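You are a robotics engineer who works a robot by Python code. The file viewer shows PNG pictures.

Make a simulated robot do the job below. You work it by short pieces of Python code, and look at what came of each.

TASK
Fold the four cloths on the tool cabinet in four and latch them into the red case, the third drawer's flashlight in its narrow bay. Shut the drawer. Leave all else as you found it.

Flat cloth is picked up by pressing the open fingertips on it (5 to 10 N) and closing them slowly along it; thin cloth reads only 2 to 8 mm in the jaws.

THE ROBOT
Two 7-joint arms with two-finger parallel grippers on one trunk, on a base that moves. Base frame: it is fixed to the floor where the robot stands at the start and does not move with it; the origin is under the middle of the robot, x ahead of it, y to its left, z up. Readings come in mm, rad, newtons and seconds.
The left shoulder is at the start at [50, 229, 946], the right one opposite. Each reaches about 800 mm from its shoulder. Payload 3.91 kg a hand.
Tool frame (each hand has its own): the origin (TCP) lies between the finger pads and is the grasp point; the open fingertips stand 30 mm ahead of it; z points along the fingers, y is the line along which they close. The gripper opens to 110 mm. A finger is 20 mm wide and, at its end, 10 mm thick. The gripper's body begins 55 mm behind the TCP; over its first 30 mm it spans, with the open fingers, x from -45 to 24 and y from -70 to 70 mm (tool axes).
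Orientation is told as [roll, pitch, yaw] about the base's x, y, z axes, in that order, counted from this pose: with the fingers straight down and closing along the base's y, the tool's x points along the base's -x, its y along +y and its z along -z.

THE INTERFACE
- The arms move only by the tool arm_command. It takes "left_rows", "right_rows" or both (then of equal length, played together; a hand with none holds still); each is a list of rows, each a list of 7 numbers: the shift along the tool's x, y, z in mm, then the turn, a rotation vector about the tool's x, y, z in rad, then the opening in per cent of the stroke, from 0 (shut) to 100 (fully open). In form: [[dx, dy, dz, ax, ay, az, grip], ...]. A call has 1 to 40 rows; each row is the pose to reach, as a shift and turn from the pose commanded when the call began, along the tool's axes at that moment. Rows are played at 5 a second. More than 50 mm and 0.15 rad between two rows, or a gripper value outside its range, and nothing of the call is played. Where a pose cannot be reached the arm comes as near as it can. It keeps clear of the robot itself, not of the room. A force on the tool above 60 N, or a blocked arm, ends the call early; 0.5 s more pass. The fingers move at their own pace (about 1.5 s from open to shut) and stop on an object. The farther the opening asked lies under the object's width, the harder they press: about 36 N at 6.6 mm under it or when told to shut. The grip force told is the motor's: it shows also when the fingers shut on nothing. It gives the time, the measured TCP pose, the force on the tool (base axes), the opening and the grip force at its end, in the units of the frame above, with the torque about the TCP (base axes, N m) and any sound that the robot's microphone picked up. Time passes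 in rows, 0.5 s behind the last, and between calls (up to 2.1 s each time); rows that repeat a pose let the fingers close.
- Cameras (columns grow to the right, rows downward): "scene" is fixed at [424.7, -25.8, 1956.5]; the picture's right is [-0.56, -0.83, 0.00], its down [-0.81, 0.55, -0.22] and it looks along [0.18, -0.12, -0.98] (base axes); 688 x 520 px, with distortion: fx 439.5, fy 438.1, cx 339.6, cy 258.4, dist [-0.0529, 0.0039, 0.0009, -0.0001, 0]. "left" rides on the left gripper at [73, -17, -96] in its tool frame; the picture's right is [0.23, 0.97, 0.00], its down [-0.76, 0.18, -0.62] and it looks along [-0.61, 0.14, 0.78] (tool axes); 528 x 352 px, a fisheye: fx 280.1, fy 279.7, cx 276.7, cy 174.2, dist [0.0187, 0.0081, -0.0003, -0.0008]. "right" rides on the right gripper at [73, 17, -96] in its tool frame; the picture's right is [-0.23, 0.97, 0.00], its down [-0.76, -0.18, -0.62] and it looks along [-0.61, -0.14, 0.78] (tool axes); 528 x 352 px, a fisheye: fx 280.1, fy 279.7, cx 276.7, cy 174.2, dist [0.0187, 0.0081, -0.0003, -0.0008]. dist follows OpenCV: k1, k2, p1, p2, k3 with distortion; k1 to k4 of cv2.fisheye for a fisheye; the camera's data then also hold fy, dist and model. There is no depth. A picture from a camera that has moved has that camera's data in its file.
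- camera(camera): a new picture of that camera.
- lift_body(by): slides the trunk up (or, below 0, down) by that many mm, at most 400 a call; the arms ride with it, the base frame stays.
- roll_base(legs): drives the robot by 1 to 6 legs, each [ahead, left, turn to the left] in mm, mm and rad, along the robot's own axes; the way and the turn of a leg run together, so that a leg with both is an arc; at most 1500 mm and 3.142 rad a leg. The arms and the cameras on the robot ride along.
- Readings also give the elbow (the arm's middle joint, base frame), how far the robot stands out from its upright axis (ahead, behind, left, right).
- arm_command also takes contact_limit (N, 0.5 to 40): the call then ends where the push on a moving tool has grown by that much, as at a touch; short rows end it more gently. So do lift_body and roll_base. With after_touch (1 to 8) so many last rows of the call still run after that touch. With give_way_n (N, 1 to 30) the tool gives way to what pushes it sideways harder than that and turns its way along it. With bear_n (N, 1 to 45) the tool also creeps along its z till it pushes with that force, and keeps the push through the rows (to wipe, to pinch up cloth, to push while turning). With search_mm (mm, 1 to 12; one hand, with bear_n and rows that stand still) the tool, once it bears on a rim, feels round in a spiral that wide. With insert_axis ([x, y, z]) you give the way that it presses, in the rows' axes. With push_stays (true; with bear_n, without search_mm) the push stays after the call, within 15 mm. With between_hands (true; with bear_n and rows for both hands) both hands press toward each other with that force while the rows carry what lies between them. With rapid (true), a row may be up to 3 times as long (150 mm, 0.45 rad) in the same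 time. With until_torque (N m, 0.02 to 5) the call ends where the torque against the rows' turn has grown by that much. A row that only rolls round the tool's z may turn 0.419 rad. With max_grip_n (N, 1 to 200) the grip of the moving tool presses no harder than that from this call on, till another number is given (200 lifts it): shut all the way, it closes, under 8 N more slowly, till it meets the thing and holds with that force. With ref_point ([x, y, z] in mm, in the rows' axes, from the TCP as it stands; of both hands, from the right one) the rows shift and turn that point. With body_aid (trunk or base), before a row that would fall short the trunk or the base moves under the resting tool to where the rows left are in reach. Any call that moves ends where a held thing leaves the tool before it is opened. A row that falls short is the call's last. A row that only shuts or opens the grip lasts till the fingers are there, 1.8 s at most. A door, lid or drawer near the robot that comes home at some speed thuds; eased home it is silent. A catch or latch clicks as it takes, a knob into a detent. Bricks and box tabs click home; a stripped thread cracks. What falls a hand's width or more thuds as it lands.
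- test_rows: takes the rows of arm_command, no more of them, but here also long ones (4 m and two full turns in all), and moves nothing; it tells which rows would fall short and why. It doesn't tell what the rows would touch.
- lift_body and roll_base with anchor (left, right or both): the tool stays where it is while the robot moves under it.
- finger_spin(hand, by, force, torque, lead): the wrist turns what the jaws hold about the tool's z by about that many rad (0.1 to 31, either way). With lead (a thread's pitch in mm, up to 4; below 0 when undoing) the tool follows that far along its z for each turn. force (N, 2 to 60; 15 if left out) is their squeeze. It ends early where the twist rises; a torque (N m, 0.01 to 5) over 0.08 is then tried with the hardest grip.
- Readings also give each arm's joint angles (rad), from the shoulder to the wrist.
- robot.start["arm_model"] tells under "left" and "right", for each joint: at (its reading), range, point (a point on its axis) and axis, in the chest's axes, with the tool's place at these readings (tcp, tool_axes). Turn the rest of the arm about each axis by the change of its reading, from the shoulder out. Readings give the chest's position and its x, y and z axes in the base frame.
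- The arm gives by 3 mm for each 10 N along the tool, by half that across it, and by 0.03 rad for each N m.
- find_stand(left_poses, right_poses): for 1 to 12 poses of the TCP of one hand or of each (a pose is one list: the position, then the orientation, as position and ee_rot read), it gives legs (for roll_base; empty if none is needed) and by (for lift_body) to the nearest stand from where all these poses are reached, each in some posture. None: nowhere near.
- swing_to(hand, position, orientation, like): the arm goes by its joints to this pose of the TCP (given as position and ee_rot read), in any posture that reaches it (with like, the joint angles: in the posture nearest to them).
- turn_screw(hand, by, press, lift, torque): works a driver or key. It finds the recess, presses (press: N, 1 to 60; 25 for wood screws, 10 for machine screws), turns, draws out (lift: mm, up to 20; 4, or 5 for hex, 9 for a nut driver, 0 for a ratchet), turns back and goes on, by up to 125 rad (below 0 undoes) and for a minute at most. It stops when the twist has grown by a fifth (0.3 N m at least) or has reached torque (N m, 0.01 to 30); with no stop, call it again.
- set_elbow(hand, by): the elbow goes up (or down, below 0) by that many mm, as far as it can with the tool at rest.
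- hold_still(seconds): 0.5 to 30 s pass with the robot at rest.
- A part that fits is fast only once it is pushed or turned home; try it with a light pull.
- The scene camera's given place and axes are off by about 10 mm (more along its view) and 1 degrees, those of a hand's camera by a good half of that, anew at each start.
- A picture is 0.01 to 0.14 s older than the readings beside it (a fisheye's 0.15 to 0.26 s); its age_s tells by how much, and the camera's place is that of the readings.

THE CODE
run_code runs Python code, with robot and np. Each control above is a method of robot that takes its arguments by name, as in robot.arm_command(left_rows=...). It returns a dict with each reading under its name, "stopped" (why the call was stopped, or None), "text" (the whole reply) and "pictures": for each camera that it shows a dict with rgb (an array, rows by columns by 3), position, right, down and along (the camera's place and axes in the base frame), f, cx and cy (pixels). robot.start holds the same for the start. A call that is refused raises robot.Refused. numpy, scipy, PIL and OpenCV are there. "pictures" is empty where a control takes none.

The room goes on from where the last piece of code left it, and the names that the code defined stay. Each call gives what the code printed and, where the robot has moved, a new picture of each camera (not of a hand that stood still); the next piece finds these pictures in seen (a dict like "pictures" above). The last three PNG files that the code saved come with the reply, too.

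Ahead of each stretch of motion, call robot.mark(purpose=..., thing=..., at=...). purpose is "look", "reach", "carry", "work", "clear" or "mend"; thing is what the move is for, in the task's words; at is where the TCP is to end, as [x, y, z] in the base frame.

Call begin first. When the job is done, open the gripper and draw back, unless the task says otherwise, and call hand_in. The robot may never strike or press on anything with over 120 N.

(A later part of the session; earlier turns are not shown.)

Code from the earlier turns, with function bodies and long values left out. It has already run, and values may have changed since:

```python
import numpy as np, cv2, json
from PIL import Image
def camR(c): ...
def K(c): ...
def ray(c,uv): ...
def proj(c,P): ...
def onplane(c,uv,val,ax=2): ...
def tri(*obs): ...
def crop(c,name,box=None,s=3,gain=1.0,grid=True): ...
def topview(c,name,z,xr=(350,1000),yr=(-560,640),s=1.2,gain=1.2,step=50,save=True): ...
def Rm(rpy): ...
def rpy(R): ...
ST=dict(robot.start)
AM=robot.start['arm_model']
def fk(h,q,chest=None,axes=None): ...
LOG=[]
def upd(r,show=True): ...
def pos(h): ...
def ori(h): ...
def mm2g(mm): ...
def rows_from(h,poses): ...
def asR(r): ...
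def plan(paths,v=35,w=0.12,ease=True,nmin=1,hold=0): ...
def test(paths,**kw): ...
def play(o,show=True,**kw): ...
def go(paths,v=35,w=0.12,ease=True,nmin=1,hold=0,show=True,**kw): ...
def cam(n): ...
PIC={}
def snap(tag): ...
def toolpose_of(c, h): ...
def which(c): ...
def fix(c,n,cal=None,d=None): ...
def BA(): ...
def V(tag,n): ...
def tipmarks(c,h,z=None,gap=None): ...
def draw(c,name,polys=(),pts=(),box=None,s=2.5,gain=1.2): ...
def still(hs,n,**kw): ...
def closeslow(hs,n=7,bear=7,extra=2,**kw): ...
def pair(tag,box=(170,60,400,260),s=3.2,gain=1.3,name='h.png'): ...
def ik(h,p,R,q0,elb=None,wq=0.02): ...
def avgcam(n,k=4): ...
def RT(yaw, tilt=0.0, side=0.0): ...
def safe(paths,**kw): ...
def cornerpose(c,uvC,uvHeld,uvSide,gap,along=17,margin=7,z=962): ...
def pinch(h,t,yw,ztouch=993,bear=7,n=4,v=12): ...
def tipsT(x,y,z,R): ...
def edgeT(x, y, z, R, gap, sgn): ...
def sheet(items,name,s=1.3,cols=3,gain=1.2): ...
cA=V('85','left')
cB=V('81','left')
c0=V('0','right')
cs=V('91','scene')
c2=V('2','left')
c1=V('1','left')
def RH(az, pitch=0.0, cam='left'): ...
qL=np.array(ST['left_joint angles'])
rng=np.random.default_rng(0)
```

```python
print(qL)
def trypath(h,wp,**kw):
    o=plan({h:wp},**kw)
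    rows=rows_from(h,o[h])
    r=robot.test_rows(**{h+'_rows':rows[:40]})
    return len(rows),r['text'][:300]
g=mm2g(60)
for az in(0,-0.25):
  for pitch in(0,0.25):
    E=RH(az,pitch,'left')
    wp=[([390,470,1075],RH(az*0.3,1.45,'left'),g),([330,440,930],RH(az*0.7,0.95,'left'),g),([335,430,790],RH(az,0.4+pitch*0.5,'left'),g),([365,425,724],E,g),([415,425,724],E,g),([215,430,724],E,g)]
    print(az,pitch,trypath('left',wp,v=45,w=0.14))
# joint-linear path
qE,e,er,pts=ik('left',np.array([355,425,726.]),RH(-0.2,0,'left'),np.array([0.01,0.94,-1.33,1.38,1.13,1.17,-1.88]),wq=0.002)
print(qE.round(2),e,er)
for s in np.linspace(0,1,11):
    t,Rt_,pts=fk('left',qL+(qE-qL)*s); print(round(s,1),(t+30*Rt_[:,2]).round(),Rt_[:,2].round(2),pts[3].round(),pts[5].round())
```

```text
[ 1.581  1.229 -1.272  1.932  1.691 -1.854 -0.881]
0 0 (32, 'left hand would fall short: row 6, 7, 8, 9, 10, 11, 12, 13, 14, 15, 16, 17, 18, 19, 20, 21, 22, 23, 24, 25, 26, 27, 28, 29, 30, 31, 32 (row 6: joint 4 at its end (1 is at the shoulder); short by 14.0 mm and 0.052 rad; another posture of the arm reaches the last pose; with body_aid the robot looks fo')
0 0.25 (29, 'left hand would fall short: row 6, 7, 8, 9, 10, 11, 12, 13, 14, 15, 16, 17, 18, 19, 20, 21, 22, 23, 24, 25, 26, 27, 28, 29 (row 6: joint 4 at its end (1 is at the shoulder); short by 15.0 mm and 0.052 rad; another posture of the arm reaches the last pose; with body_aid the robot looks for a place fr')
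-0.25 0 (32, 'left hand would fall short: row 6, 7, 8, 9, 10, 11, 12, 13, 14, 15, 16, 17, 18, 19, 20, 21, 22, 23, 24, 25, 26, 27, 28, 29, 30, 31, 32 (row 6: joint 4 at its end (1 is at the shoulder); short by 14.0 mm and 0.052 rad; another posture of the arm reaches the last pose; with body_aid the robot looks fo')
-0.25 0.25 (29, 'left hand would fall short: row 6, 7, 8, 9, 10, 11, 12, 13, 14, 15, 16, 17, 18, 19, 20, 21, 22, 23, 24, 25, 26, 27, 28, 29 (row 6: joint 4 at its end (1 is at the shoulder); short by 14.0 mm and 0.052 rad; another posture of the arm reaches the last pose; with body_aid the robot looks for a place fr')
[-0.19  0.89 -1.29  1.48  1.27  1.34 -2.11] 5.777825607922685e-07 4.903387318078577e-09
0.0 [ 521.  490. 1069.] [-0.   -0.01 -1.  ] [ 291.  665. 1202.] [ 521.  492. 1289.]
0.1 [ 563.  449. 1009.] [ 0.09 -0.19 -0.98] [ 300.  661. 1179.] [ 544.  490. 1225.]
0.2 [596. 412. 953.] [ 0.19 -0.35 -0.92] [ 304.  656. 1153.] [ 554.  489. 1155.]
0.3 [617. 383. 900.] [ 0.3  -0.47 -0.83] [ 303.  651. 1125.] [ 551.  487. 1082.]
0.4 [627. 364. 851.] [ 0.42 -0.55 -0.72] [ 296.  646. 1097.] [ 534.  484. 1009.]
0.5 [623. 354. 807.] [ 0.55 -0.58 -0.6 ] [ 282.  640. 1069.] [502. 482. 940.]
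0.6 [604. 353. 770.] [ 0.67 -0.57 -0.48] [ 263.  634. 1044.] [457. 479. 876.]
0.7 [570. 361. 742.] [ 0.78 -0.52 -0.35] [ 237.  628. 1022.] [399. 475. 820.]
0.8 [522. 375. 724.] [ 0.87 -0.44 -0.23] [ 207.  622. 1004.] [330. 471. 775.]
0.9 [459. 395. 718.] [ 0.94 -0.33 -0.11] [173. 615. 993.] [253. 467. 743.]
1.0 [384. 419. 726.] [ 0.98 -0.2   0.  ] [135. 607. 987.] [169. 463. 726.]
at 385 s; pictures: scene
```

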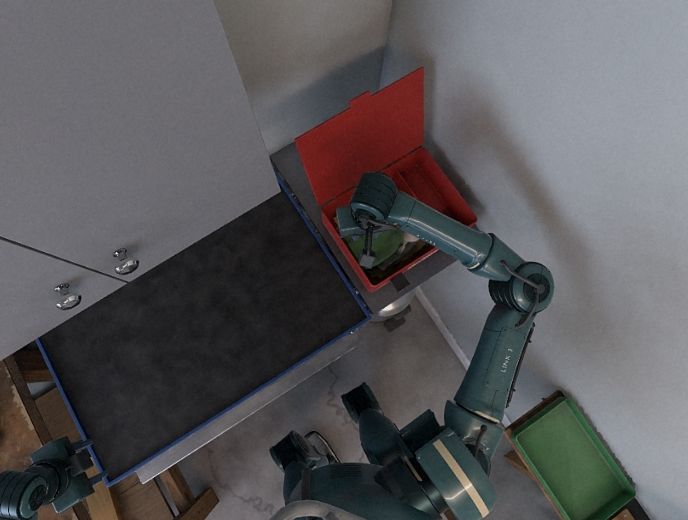

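```python
g=mm2g(60)
def mk(az,pitch,ys,xs=345,p1=1.5,p2=1.1,p3=0.5,az1=None):
    a1=az if az1 is None else az1
    return [([410,ys-10,1085],RH(a1*0.2,1.55),g),([xs,ys,950],RH(a1*0.6,p1),g),([xs-5,ys-25,850],RH(a1,p2),g),([xs,455,770],RH((a1+az)/2,p3),g),([360,425,726],RH(az,pitch),g)]
for ys in(530,560):
  for az,pitch,az1 in((0,0,0),(-0.25,0,-0.25),(-0.25,0,-0.6),(-0.25,0.25,-0.25),(0,0,0.5),(-0.5,0,-0.5)):
    n,tx=trypath('left',mk(az,pitch,ys,az1=az1),v=45,w=0.14)
    print(ys,az,pitch,az1,n,tx[:60],'...',tx[tx.find('(row'):][:150])
```

```text
530 0 0 0 20 left hand would fall short: row 8, 9, 10, 11, 12, 13, 14, 15 ... (row 8: joint 4 at its end (1 is at the shoulder); short by 29.0 mm and 0.105 rad; another posture of the arm reaches the last pose; with body_aid the
530 -0.25 0 -0.25 21 every row is in reach ... h
530 -0.25 0 -0.6 22 every row is in reach ... h
530 -0.25 0.25 -0.25 19 every row is in reach ... h
530 0 0 0.5 22 left hand would fall short: row 8, 9, 10, 11, 12, 13, 14, 15 ... (row 8: joint 4 at its end (1 is at the shoulder); short by 31.0 mm and 0.087 rad; another posture of the arm reaches the last pose; with body_aid the
530 -0.5 0 -0.5 21 every row is in reach ... h
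560 0 0 0 21 every row is in reach ... h
560 -0.25 0 -0.25 21 every row is in reach ... h
560 -0.25 0 -0.6 22 left hand would fall short: row 14 (row 14: joint 3 at its e ... (row 14: joint 3 at its end (1 is at the shoulder); short by 15.0 mm and 0.07 rad; another posture of the arm reaches the last pose; with body_aid the
560 -0.25 0.25 -0.25 19 every row is in reach ... h
560 0 0 0.5 22 every row is in reach ... h
560 -0.5 0 -0.5 21 left hand would fall short: row 13 (row 13: joint 3 at its e ... (row 13: joint 3 at its end (1 is at the shoulder); short by 3.0 mm and 0.017 rad; another posture of the arm reaches the last pose; with body_aid the
at 385 s; pictures: scene
```

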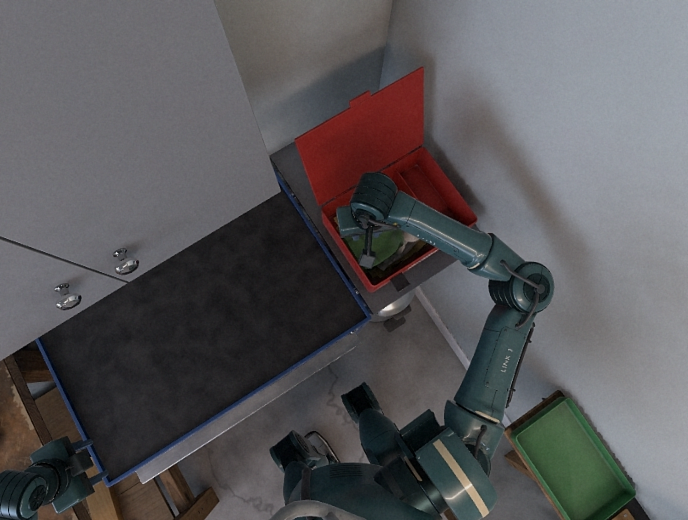

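```python
E=RH(-0.25,0)
wp=mk(-0.25,0,535)
print(trypath('left',wp+[([425,410,726],E,g),([200,416,726],E,g)],v=46,w=0.14))
robot.mark(purpose='reach',thing='third drawer',at=[360,425,726])
r=safe({'left':wp},v=42,w=0.13)
snap('92')
crop(PIC['92']['left'],'b.png',None,2.4,1.3)
print(ST['left_joint angles'],ST['chest position'])
```

```text
(42, 'every row is in reach')
t 390.0 stop=None
 l p[358.3, 427.3, 726.4] r[1.571, 0.0, -1.827] F[-0.8, -1.1, 1.1] gap 59.1 gf 0.1 elb [231.0, 606.0, 990.9]
 r p[591.4, -199.6, 1129.9] r[-0.001, 0.005, -0.452] F[0.3, 0.1, 0.9] gap 30.8 gf 0.0 elb [339.0, -336.9, 1233.1]
  >> left joints allow a turn about the tool's z of: [4.014, -1.92]
[0.34, 0.874, -2.072, 1.477, -1.553, -1.644, 1.016] [121.0, 150.4, 1194.3]
at 390 s; pictures: scene, left, b.png
```

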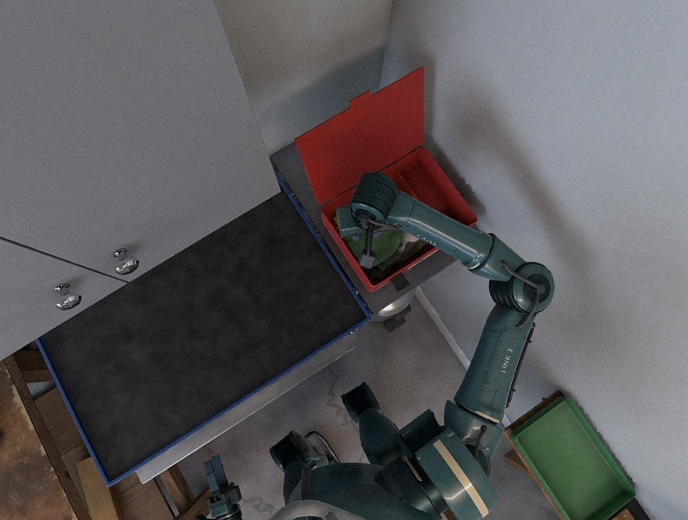

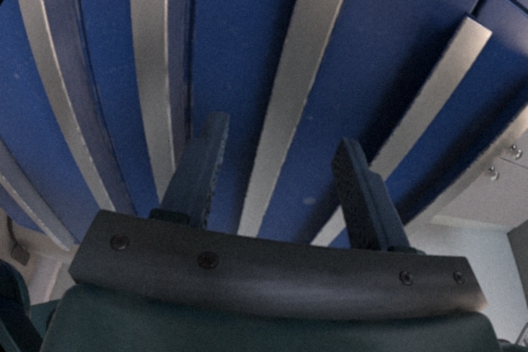

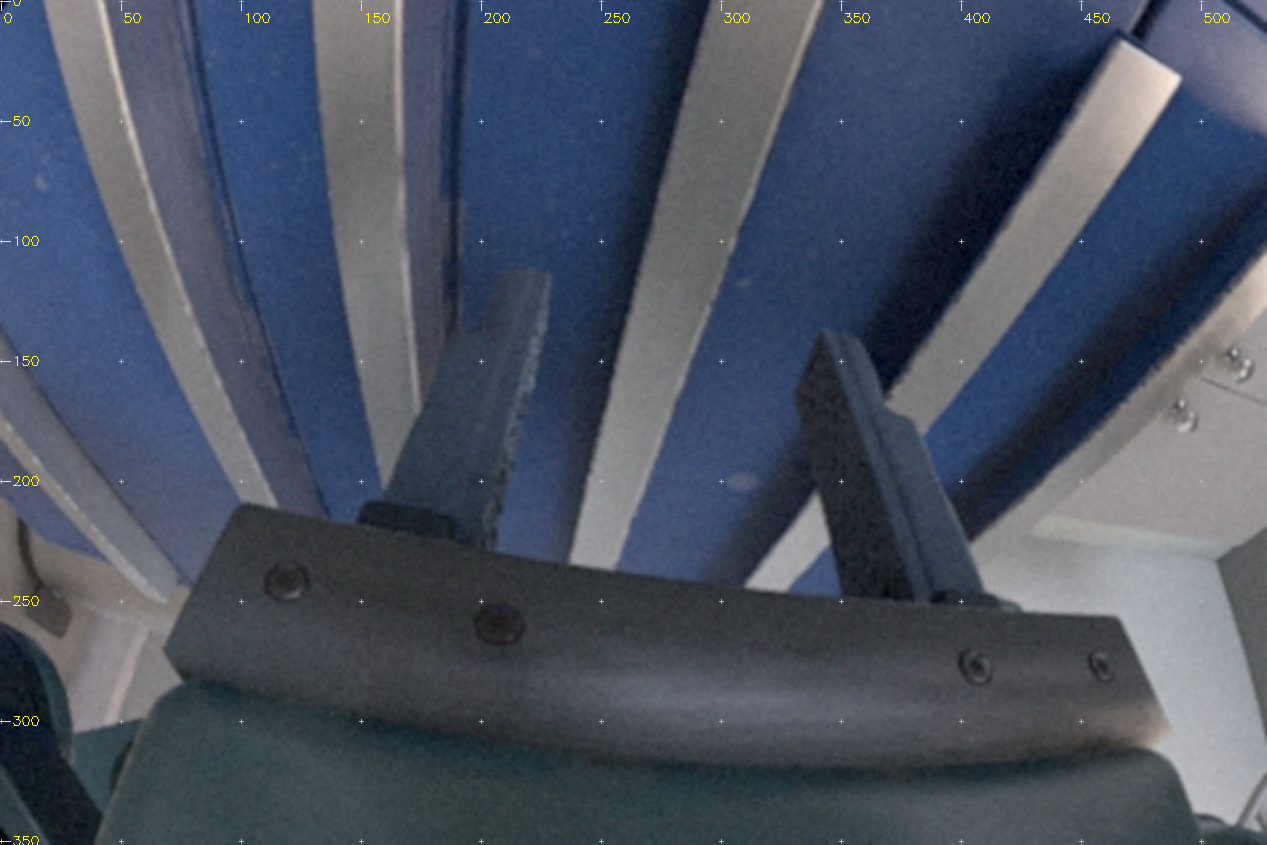

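```python
c=V('92','left')
def onlip(uv,x0=430.5):
    P=onplane(c,uv,x0,0)
    for _ in range(3): P=onplane(c,uv,416+(P[1]+73)*16/581,0)
    return P.round(1)
for nm,uv in (('H3 low',(272,80)),('H3 top',(313,80)),('H3 low',(255,150)),('H3 top',(288,150)),('H4 low',(134,80)),('H4 top',(167,80)),('H2 low end',(465,15)),('H2 top end',(491,32)),('H5 top',(67,80))):
    print(nm,onlip(uv))
print(c['position'])
```

```text
H3 low [429.8 426.4 716.5]
H3 top [429.9 432.9 740.7]
H3 low [428.  361.  716.8]
H3 top [428.1 367.8 741.4]
H4 low [429.3 409.4 625.1]
H4 top [429.4 412.9 649.5]
H2 low end [431.9 505.4 809.7]
H2 top end [431.9 504.7 832.6]
H5 top [429.1 403.1 565.9]
[285.042 524.475 705.943]
at 390 s; pictures: none, as the robot has not moved
```

```python
E=RH(-0.25,0)
robot.mark(purpose='reach',thing='third drawer',at=[425,412,729])
r=safe({'left':[([395,419,729],E,mm2g(52)),([424,412,729],E,mm2g(44))]},v=18)
r=go({'left':[(None,None,0)]},nmin=2,ease=False,hold=1)
snap('93a')
crop(PIC['93a']['left'],'c.png',None,2.0,1.3)
robot.mark(purpose='work',thing='third drawer',at=[235,417,729])
p=pos('left').copy()
r=go({'left':[(p+[-25,0.7,0],None,0)]},nmin=5,ease=False,contact_limit=32)
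snap('93')
crop(PIC['93']['left'],'b.png',None,2.0,1.3)
```

```text
t 391.5 stop=None
 l p[424.0, 411.3, 728.7] r[1.571, 0.0, -1.821] F[-0.8, -1.1, 1.0] gap 45.1 gf 0.0 elb [253.9, 601.2, 992.9]
 r p[591.3, -199.7, 1129.8] r[-0.001, 0.005, -0.452] F[0.2, 0.1, 0.9] gap 30.8 gf 0.1 elb [339.0, -336.9, 1233.1]
  >> left joints allow a turn about the tool's z of: [4.014, -1.92]
t 393.0 stop=None
 l p[424.0, 411.7, 729.4] r[1.574, 0.0, -1.82] F[-1.1, -0.7, 3.8] gap 23.8 gf 36.0 elb [253.9, 601.2, 992.9]
 r p[591.1, -199.8, 1129.8] r[-0.001, 0.005, -0.452] F[0.3, 0.0, 0.9] gap 30.8 gf 0.0 elb [339.0, -336.9, 1233.1]
  >> left joints allow a turn about the tool's z of: [4.014, -1.92]
t 394.4 stop=None
 l p[401.7, 412.1, 729.4] r[1.576, 0.0, -1.819] F[3.9, -1.0, 1.4] gap 23.8 gf 36.1 elb [245.1, 601.9, 990.9]
 r p[591.4, -199.5, 1129.8] r[-0.001, 0.005, -0.452] F[0.1, -0.1, 0.9] gap 30.8 gf 0.1 elb [339.0, -336.9, 1233.1]
  >> left joints allow a turn about the tool's z of: [2.967, -1.92]
at 394 s; pictures: scene, left, c.png, b.png
```

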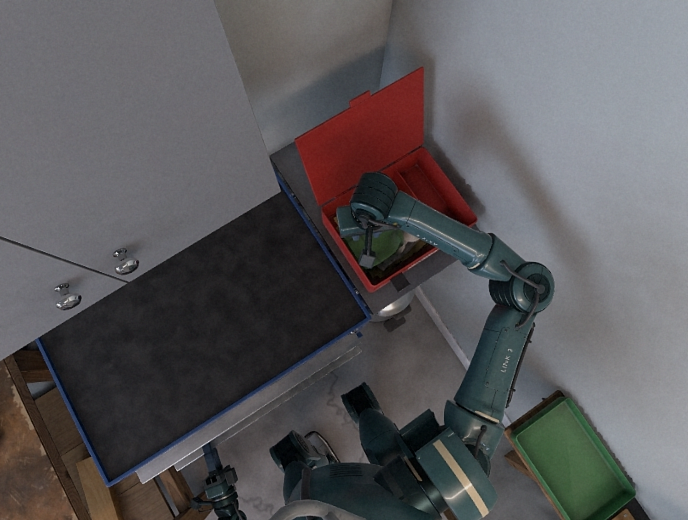

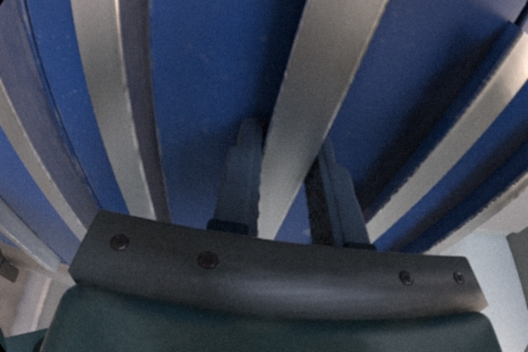

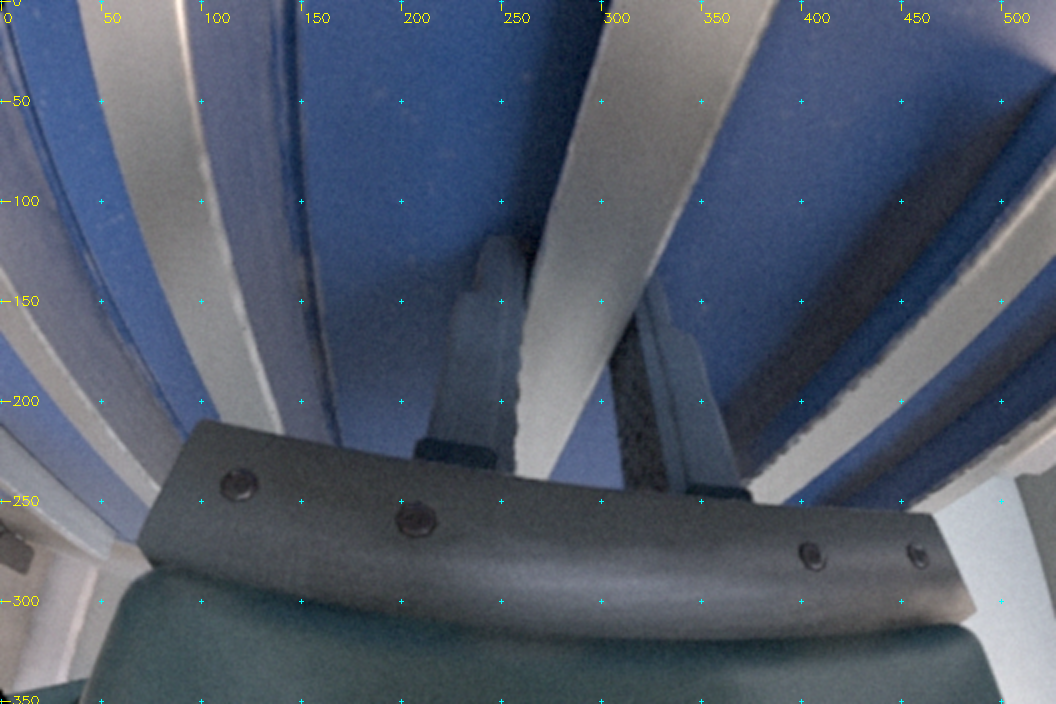

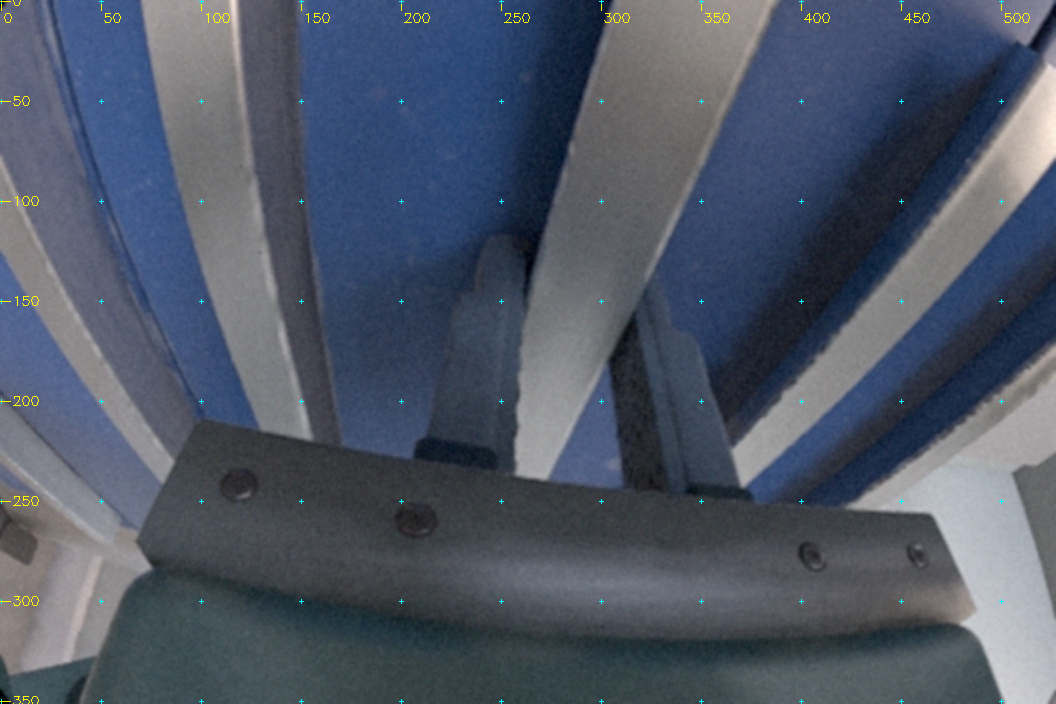

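```python
p=pos('left').copy()
r=safe({'left':[(p+[-172,4.6,0],None,0)]},v=18)
snap('94')
crop(PIC['94']['scene'],'a.png',(120,290,480,520),4,1.4)
topview(V('94','scene'),'b.png',665,xr=(150,500),yr=(-150,600),s=2,gain=1.4)
```

```text
t 397.1 stop=stopped in row 12 (left hand): the held thing left the tool; the commanded pose is now the measured one
 l p[227.0, 416.8, 730.6] r[1.562, 0.0, -1.817] F[-0.7, -1.2, 1.0] gap 5.2 gf 0.0 elb [153.0, 600.0, 976.0]
 r p[591.8, -198.9, 1129.4] r[-0.003, 0.005, -0.451] F[0.3, 0.0, 0.9] gap 30.8 gf 0.1 elb [340.1, -337.1, 1233.8]
  >> left joints allow a turn about the tool's z of: [2.967, -2.094] | the trunk leant on something, up to 47 N | hardest press of base, trunk or arm so far: 40 N | stopped in row 12 (left hand): the held thing left the tool; the commanded pose is now the measured one
at 397 s; hardest press of base, trunk or arm so far: 40 N; pictures: scene, left, a.png, b.png
```

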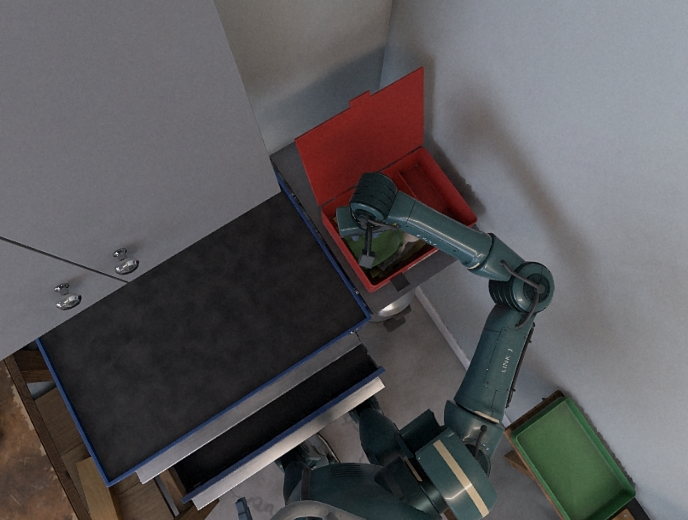

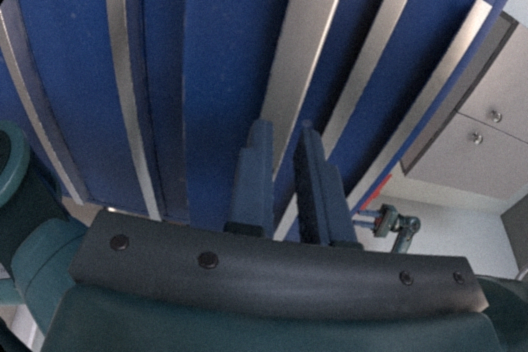

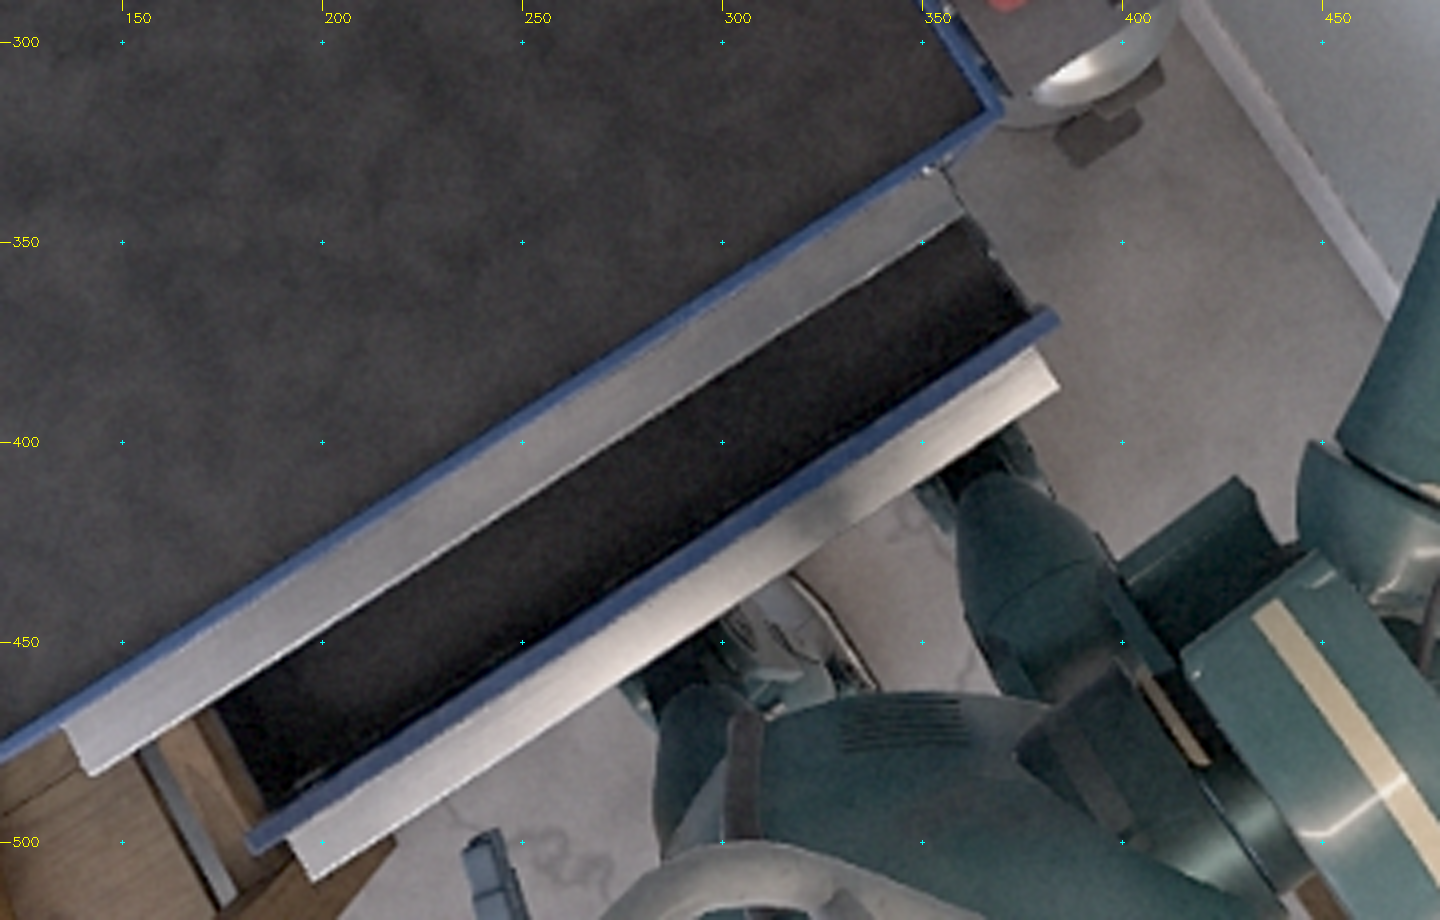

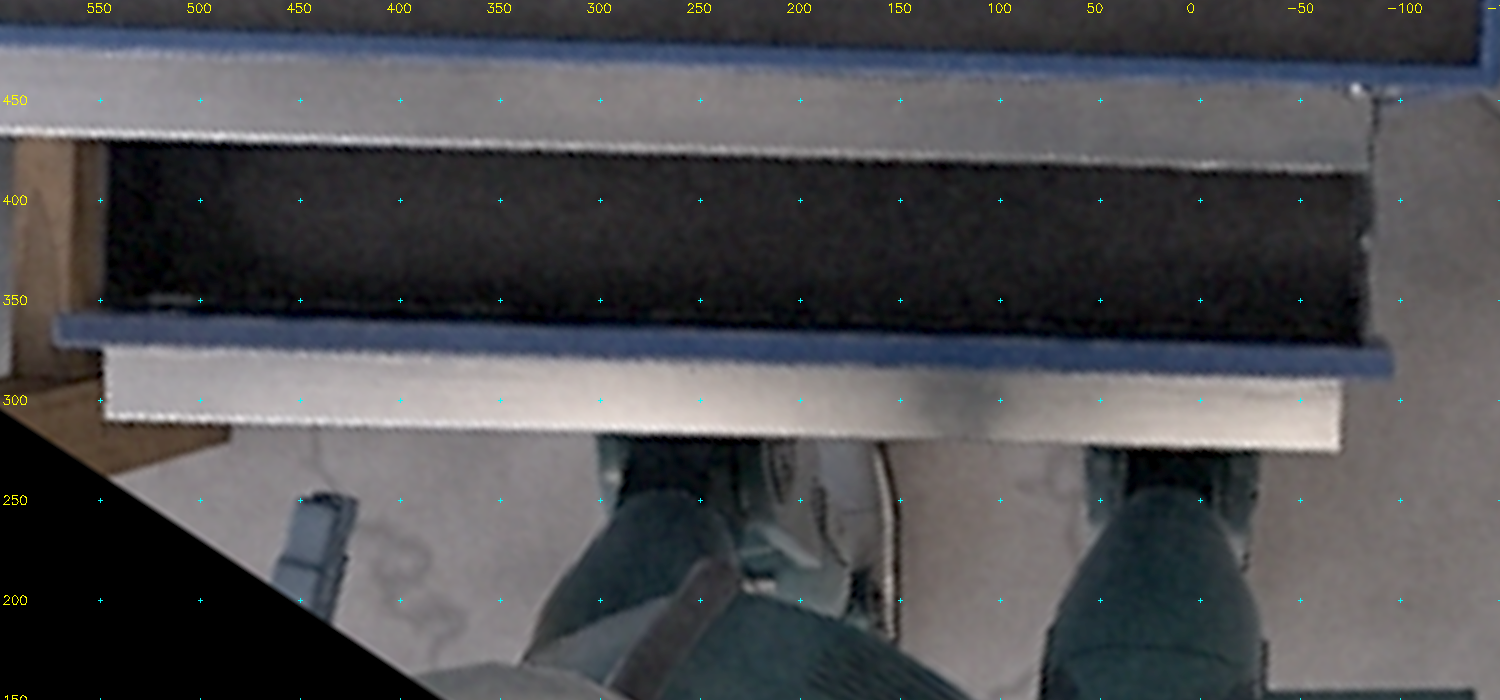

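```python
A=[]
for tg,n in (('85','left'),('81','left'),('64','right'),('81','right')):
    A.append(topview(V(tg,n),None,0,xr=(-1100,500),yr=(-600,900),s=0.5,step=200,gain=1.3))
Image.fromarray(np.vstack([np.hstack(A[:2]),np.hstack(A[2:])])).save('a.png')
print(LOG[-1]['text'])
```

```text
t: 397.1
left_position: [227.0, 416.8, 730.6]
left_ee_rot: [1.562, 0.0, -1.817]
left_wrist_force: [-0.7, -1.2, 1.0]
left_torque: [0.02, 0.06, 0.16]
left_finger_gap: 5.2
left_finger_force: 0.0
left_joint angles: [-0.042, 0.85, -1.922, 1.429, -1.752, -1.799, 0.927]
left_elbow: [153.0, 600.0, 976.0]
right_position: [591.8, -198.9, 1129.4]
right_ee_rot: [-0.003, 0.005, -0.451]
right_wrist_force: [0.3, 0.0, 0.9]
right_torque: [0.01, 0.04, 0.0]
right_finger_gap: 30.8
right_finger_force: 0.1
right_joint angles: [1.787, 1.051, -1.473, 1.592, -1.45, 1.859, -2.122]
right_elbow: [340.1, -337.1, 1233.8]
left joints allow a turn about the tool's z of: [2.967, -2.094]
the trunk leant on something, up to 47 N
trunk travel left (down, up): [-415.0, 88.0]
robot x, y, heading: [122.0, 149.0, 0.005]
stands out: [520.0, 300.0, 520.0, 550.0]
chest position: [121.0, 150.4, 1194.5]
chest axes: [[1.0, 0.0042, -0.0001], [-0.0042, 1.0, -0.0002], [0.0001, 0.0002, 1.0]]
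hardest press of base, trunk or arm so far: 40 N
stopped in row 12 (left hand): the held thing left the tool; the commanded pose is now the measured one
at 397 s; hardest press of base, trunk or arm so far: 40 N; pictures: a.png
```

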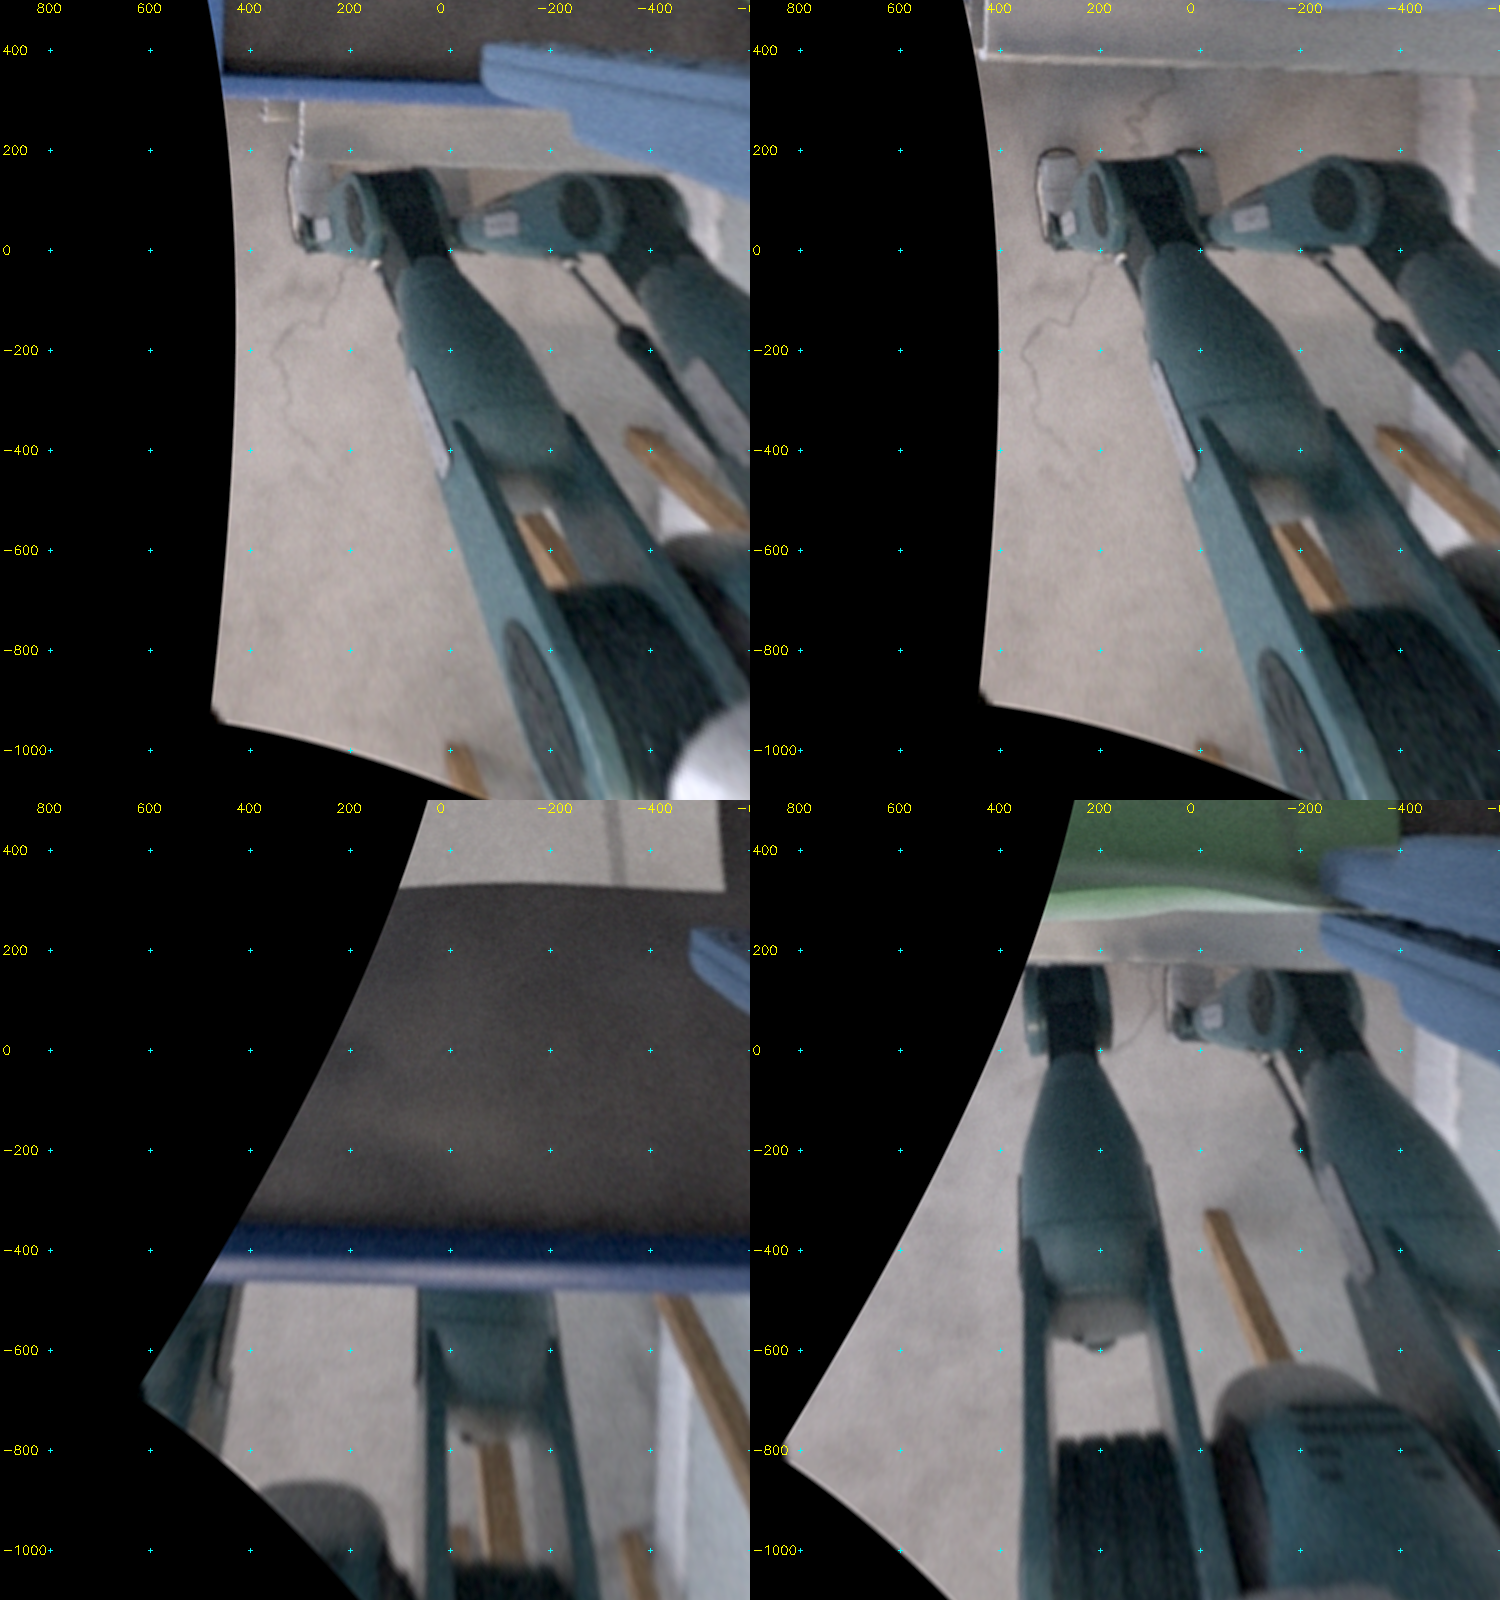

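```python
def cropa(tg,n,box,s,gain=1.3):
    crop(PIC[tg][n],'_t.png',box,s,gain);return np.array(Image.open('_t.png'))
A=[cropa(tg,'right',(0,0,200,352),2.6) for tg in('66','64','81')]
B=[cropa(tg,'right',(0,0,200,352),2.6) for tg in('77','79','53')]
Image.fromarray(np.hstack(A)).save('a.png');Image.fromarray(np.hstack(B)).save('b.png')
for tg in('66','64','81','77','79','53'): print(tg,V(tg,'right')['position'].round())
```

```text
66 [ 516.   68. 1103.]
64 [ 611.   76. 1129.]
81 [ 480.  317. 1112.]
77 [ 567.    5. 1201.]
79 [ 575.  307. 1128.]
53 [ 633.  198. 1114.]
at 397 s; hardest press of base, trunk or arm so far: 40 N; pictures: _t.png, a.png, b.png
```

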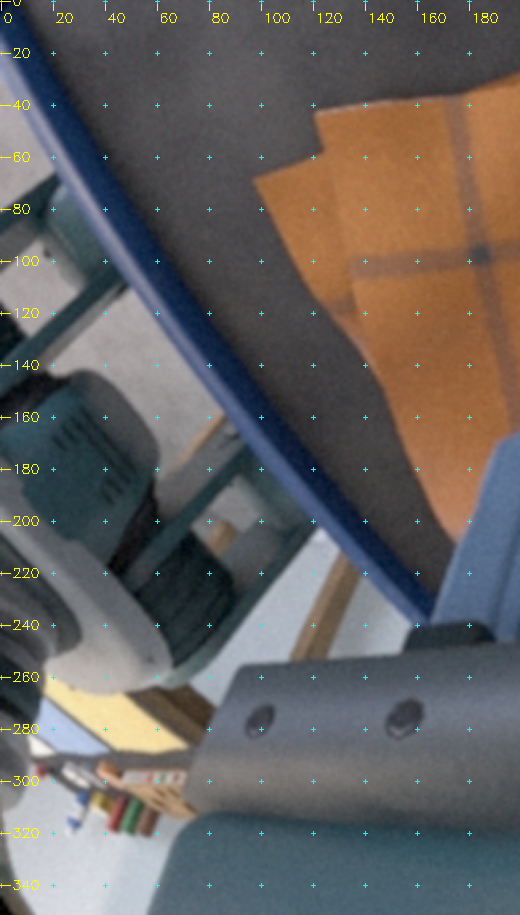

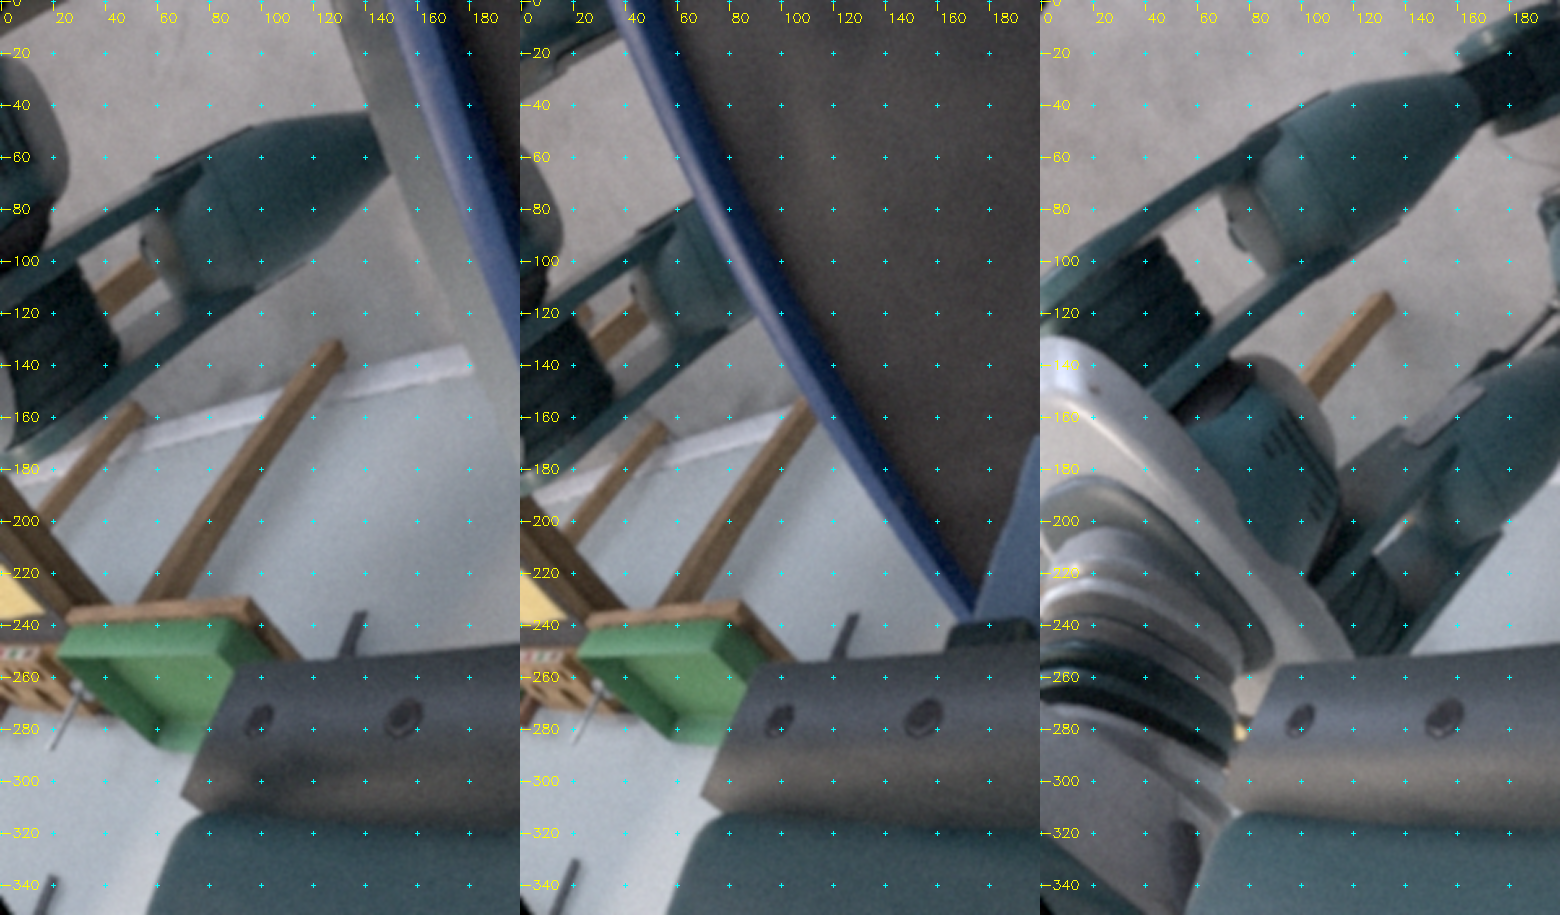

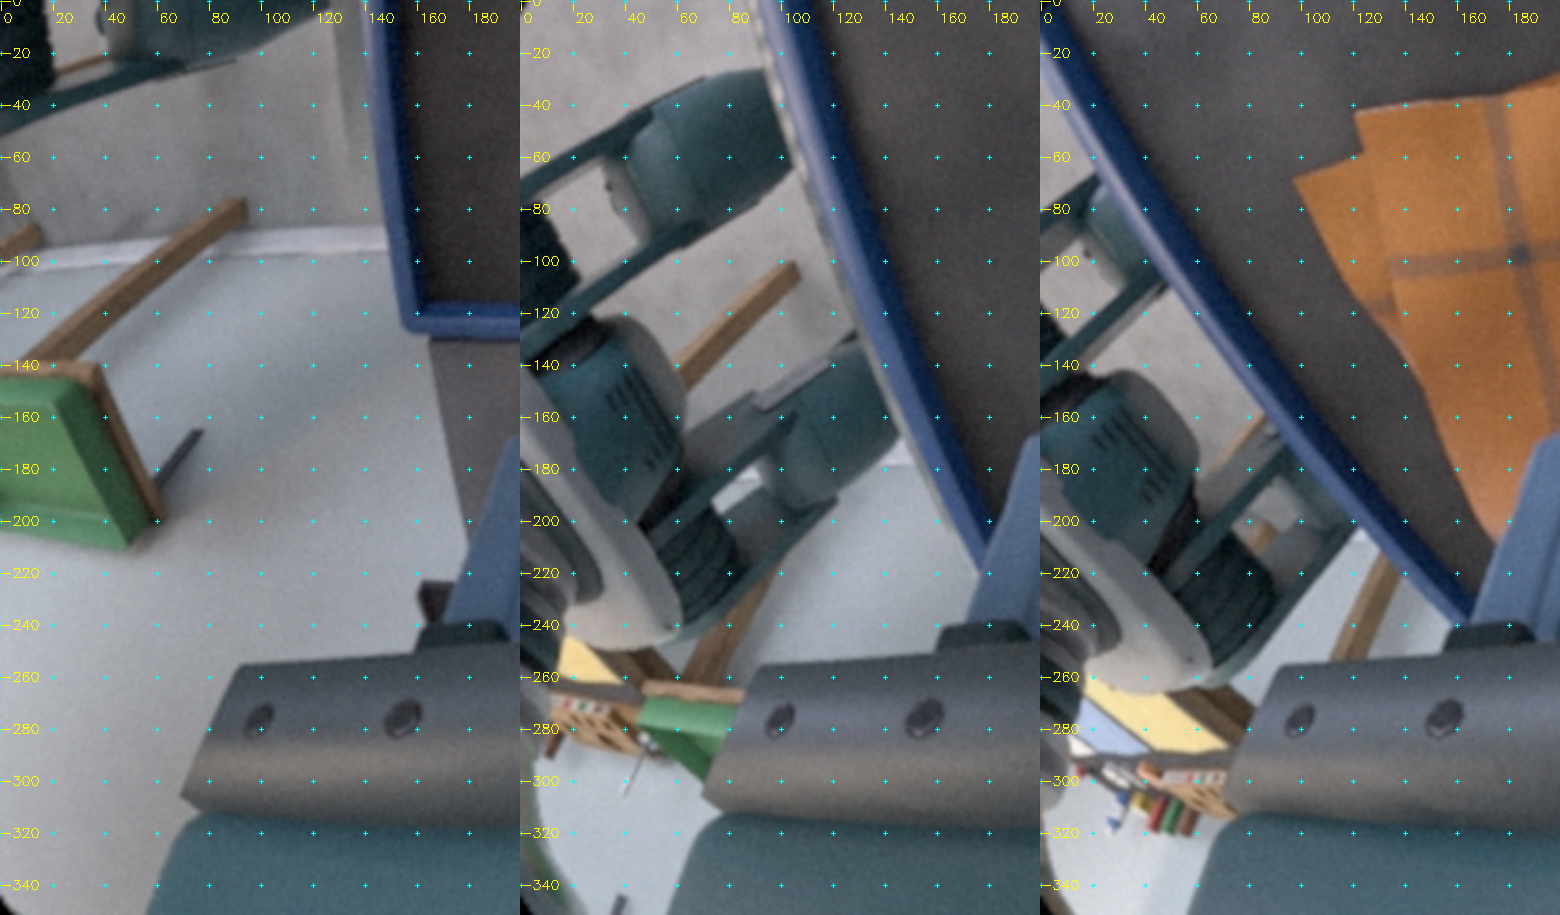

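```python
robot.mark(purpose='mend',thing='third drawer',at=[286,415,729])
r=upd(robot.roll_base(legs=[[-112,0,0]],anchor='left'))
print(ST['robot x, y, heading'],ST['chest position'],ST['stands out'])
snap('95')
topview(V('95','scene'),'b.png',740,xr=(100,500),yr=(-150,600),s=2,gain=1.4)
crop(PIC['95']['left'],'c.png',None,2.0,1.3)
```

```text
t 399.8 stop=None
 l p[227.9, 416.8, 730.2] r[1.562, 0.0, -1.817] F[-0.9, -1.2, 1.1] gap 0.0 gf 28.2 elb [82.0, 612.1, 990.1]
 r p[480.4, -199.6, 1129.7] r[-0.001, 0.005, -0.451] F[-0.1, -0.2, 0.8] gap 30.8 gf 0.0 elb [228.2, -337.2, 1233.0]
  >> hardest press of base, trunk or arm so far: 40 N
[11.4, 149.4, 0.006] [9.4, 149.7, 1194.5] [520.0, 300.0, 530.0, 550.0]
at 400 s; hardest press of base, trunk or arm so far: 40 N; pictures: scene, right, left, b.png, c.png
```

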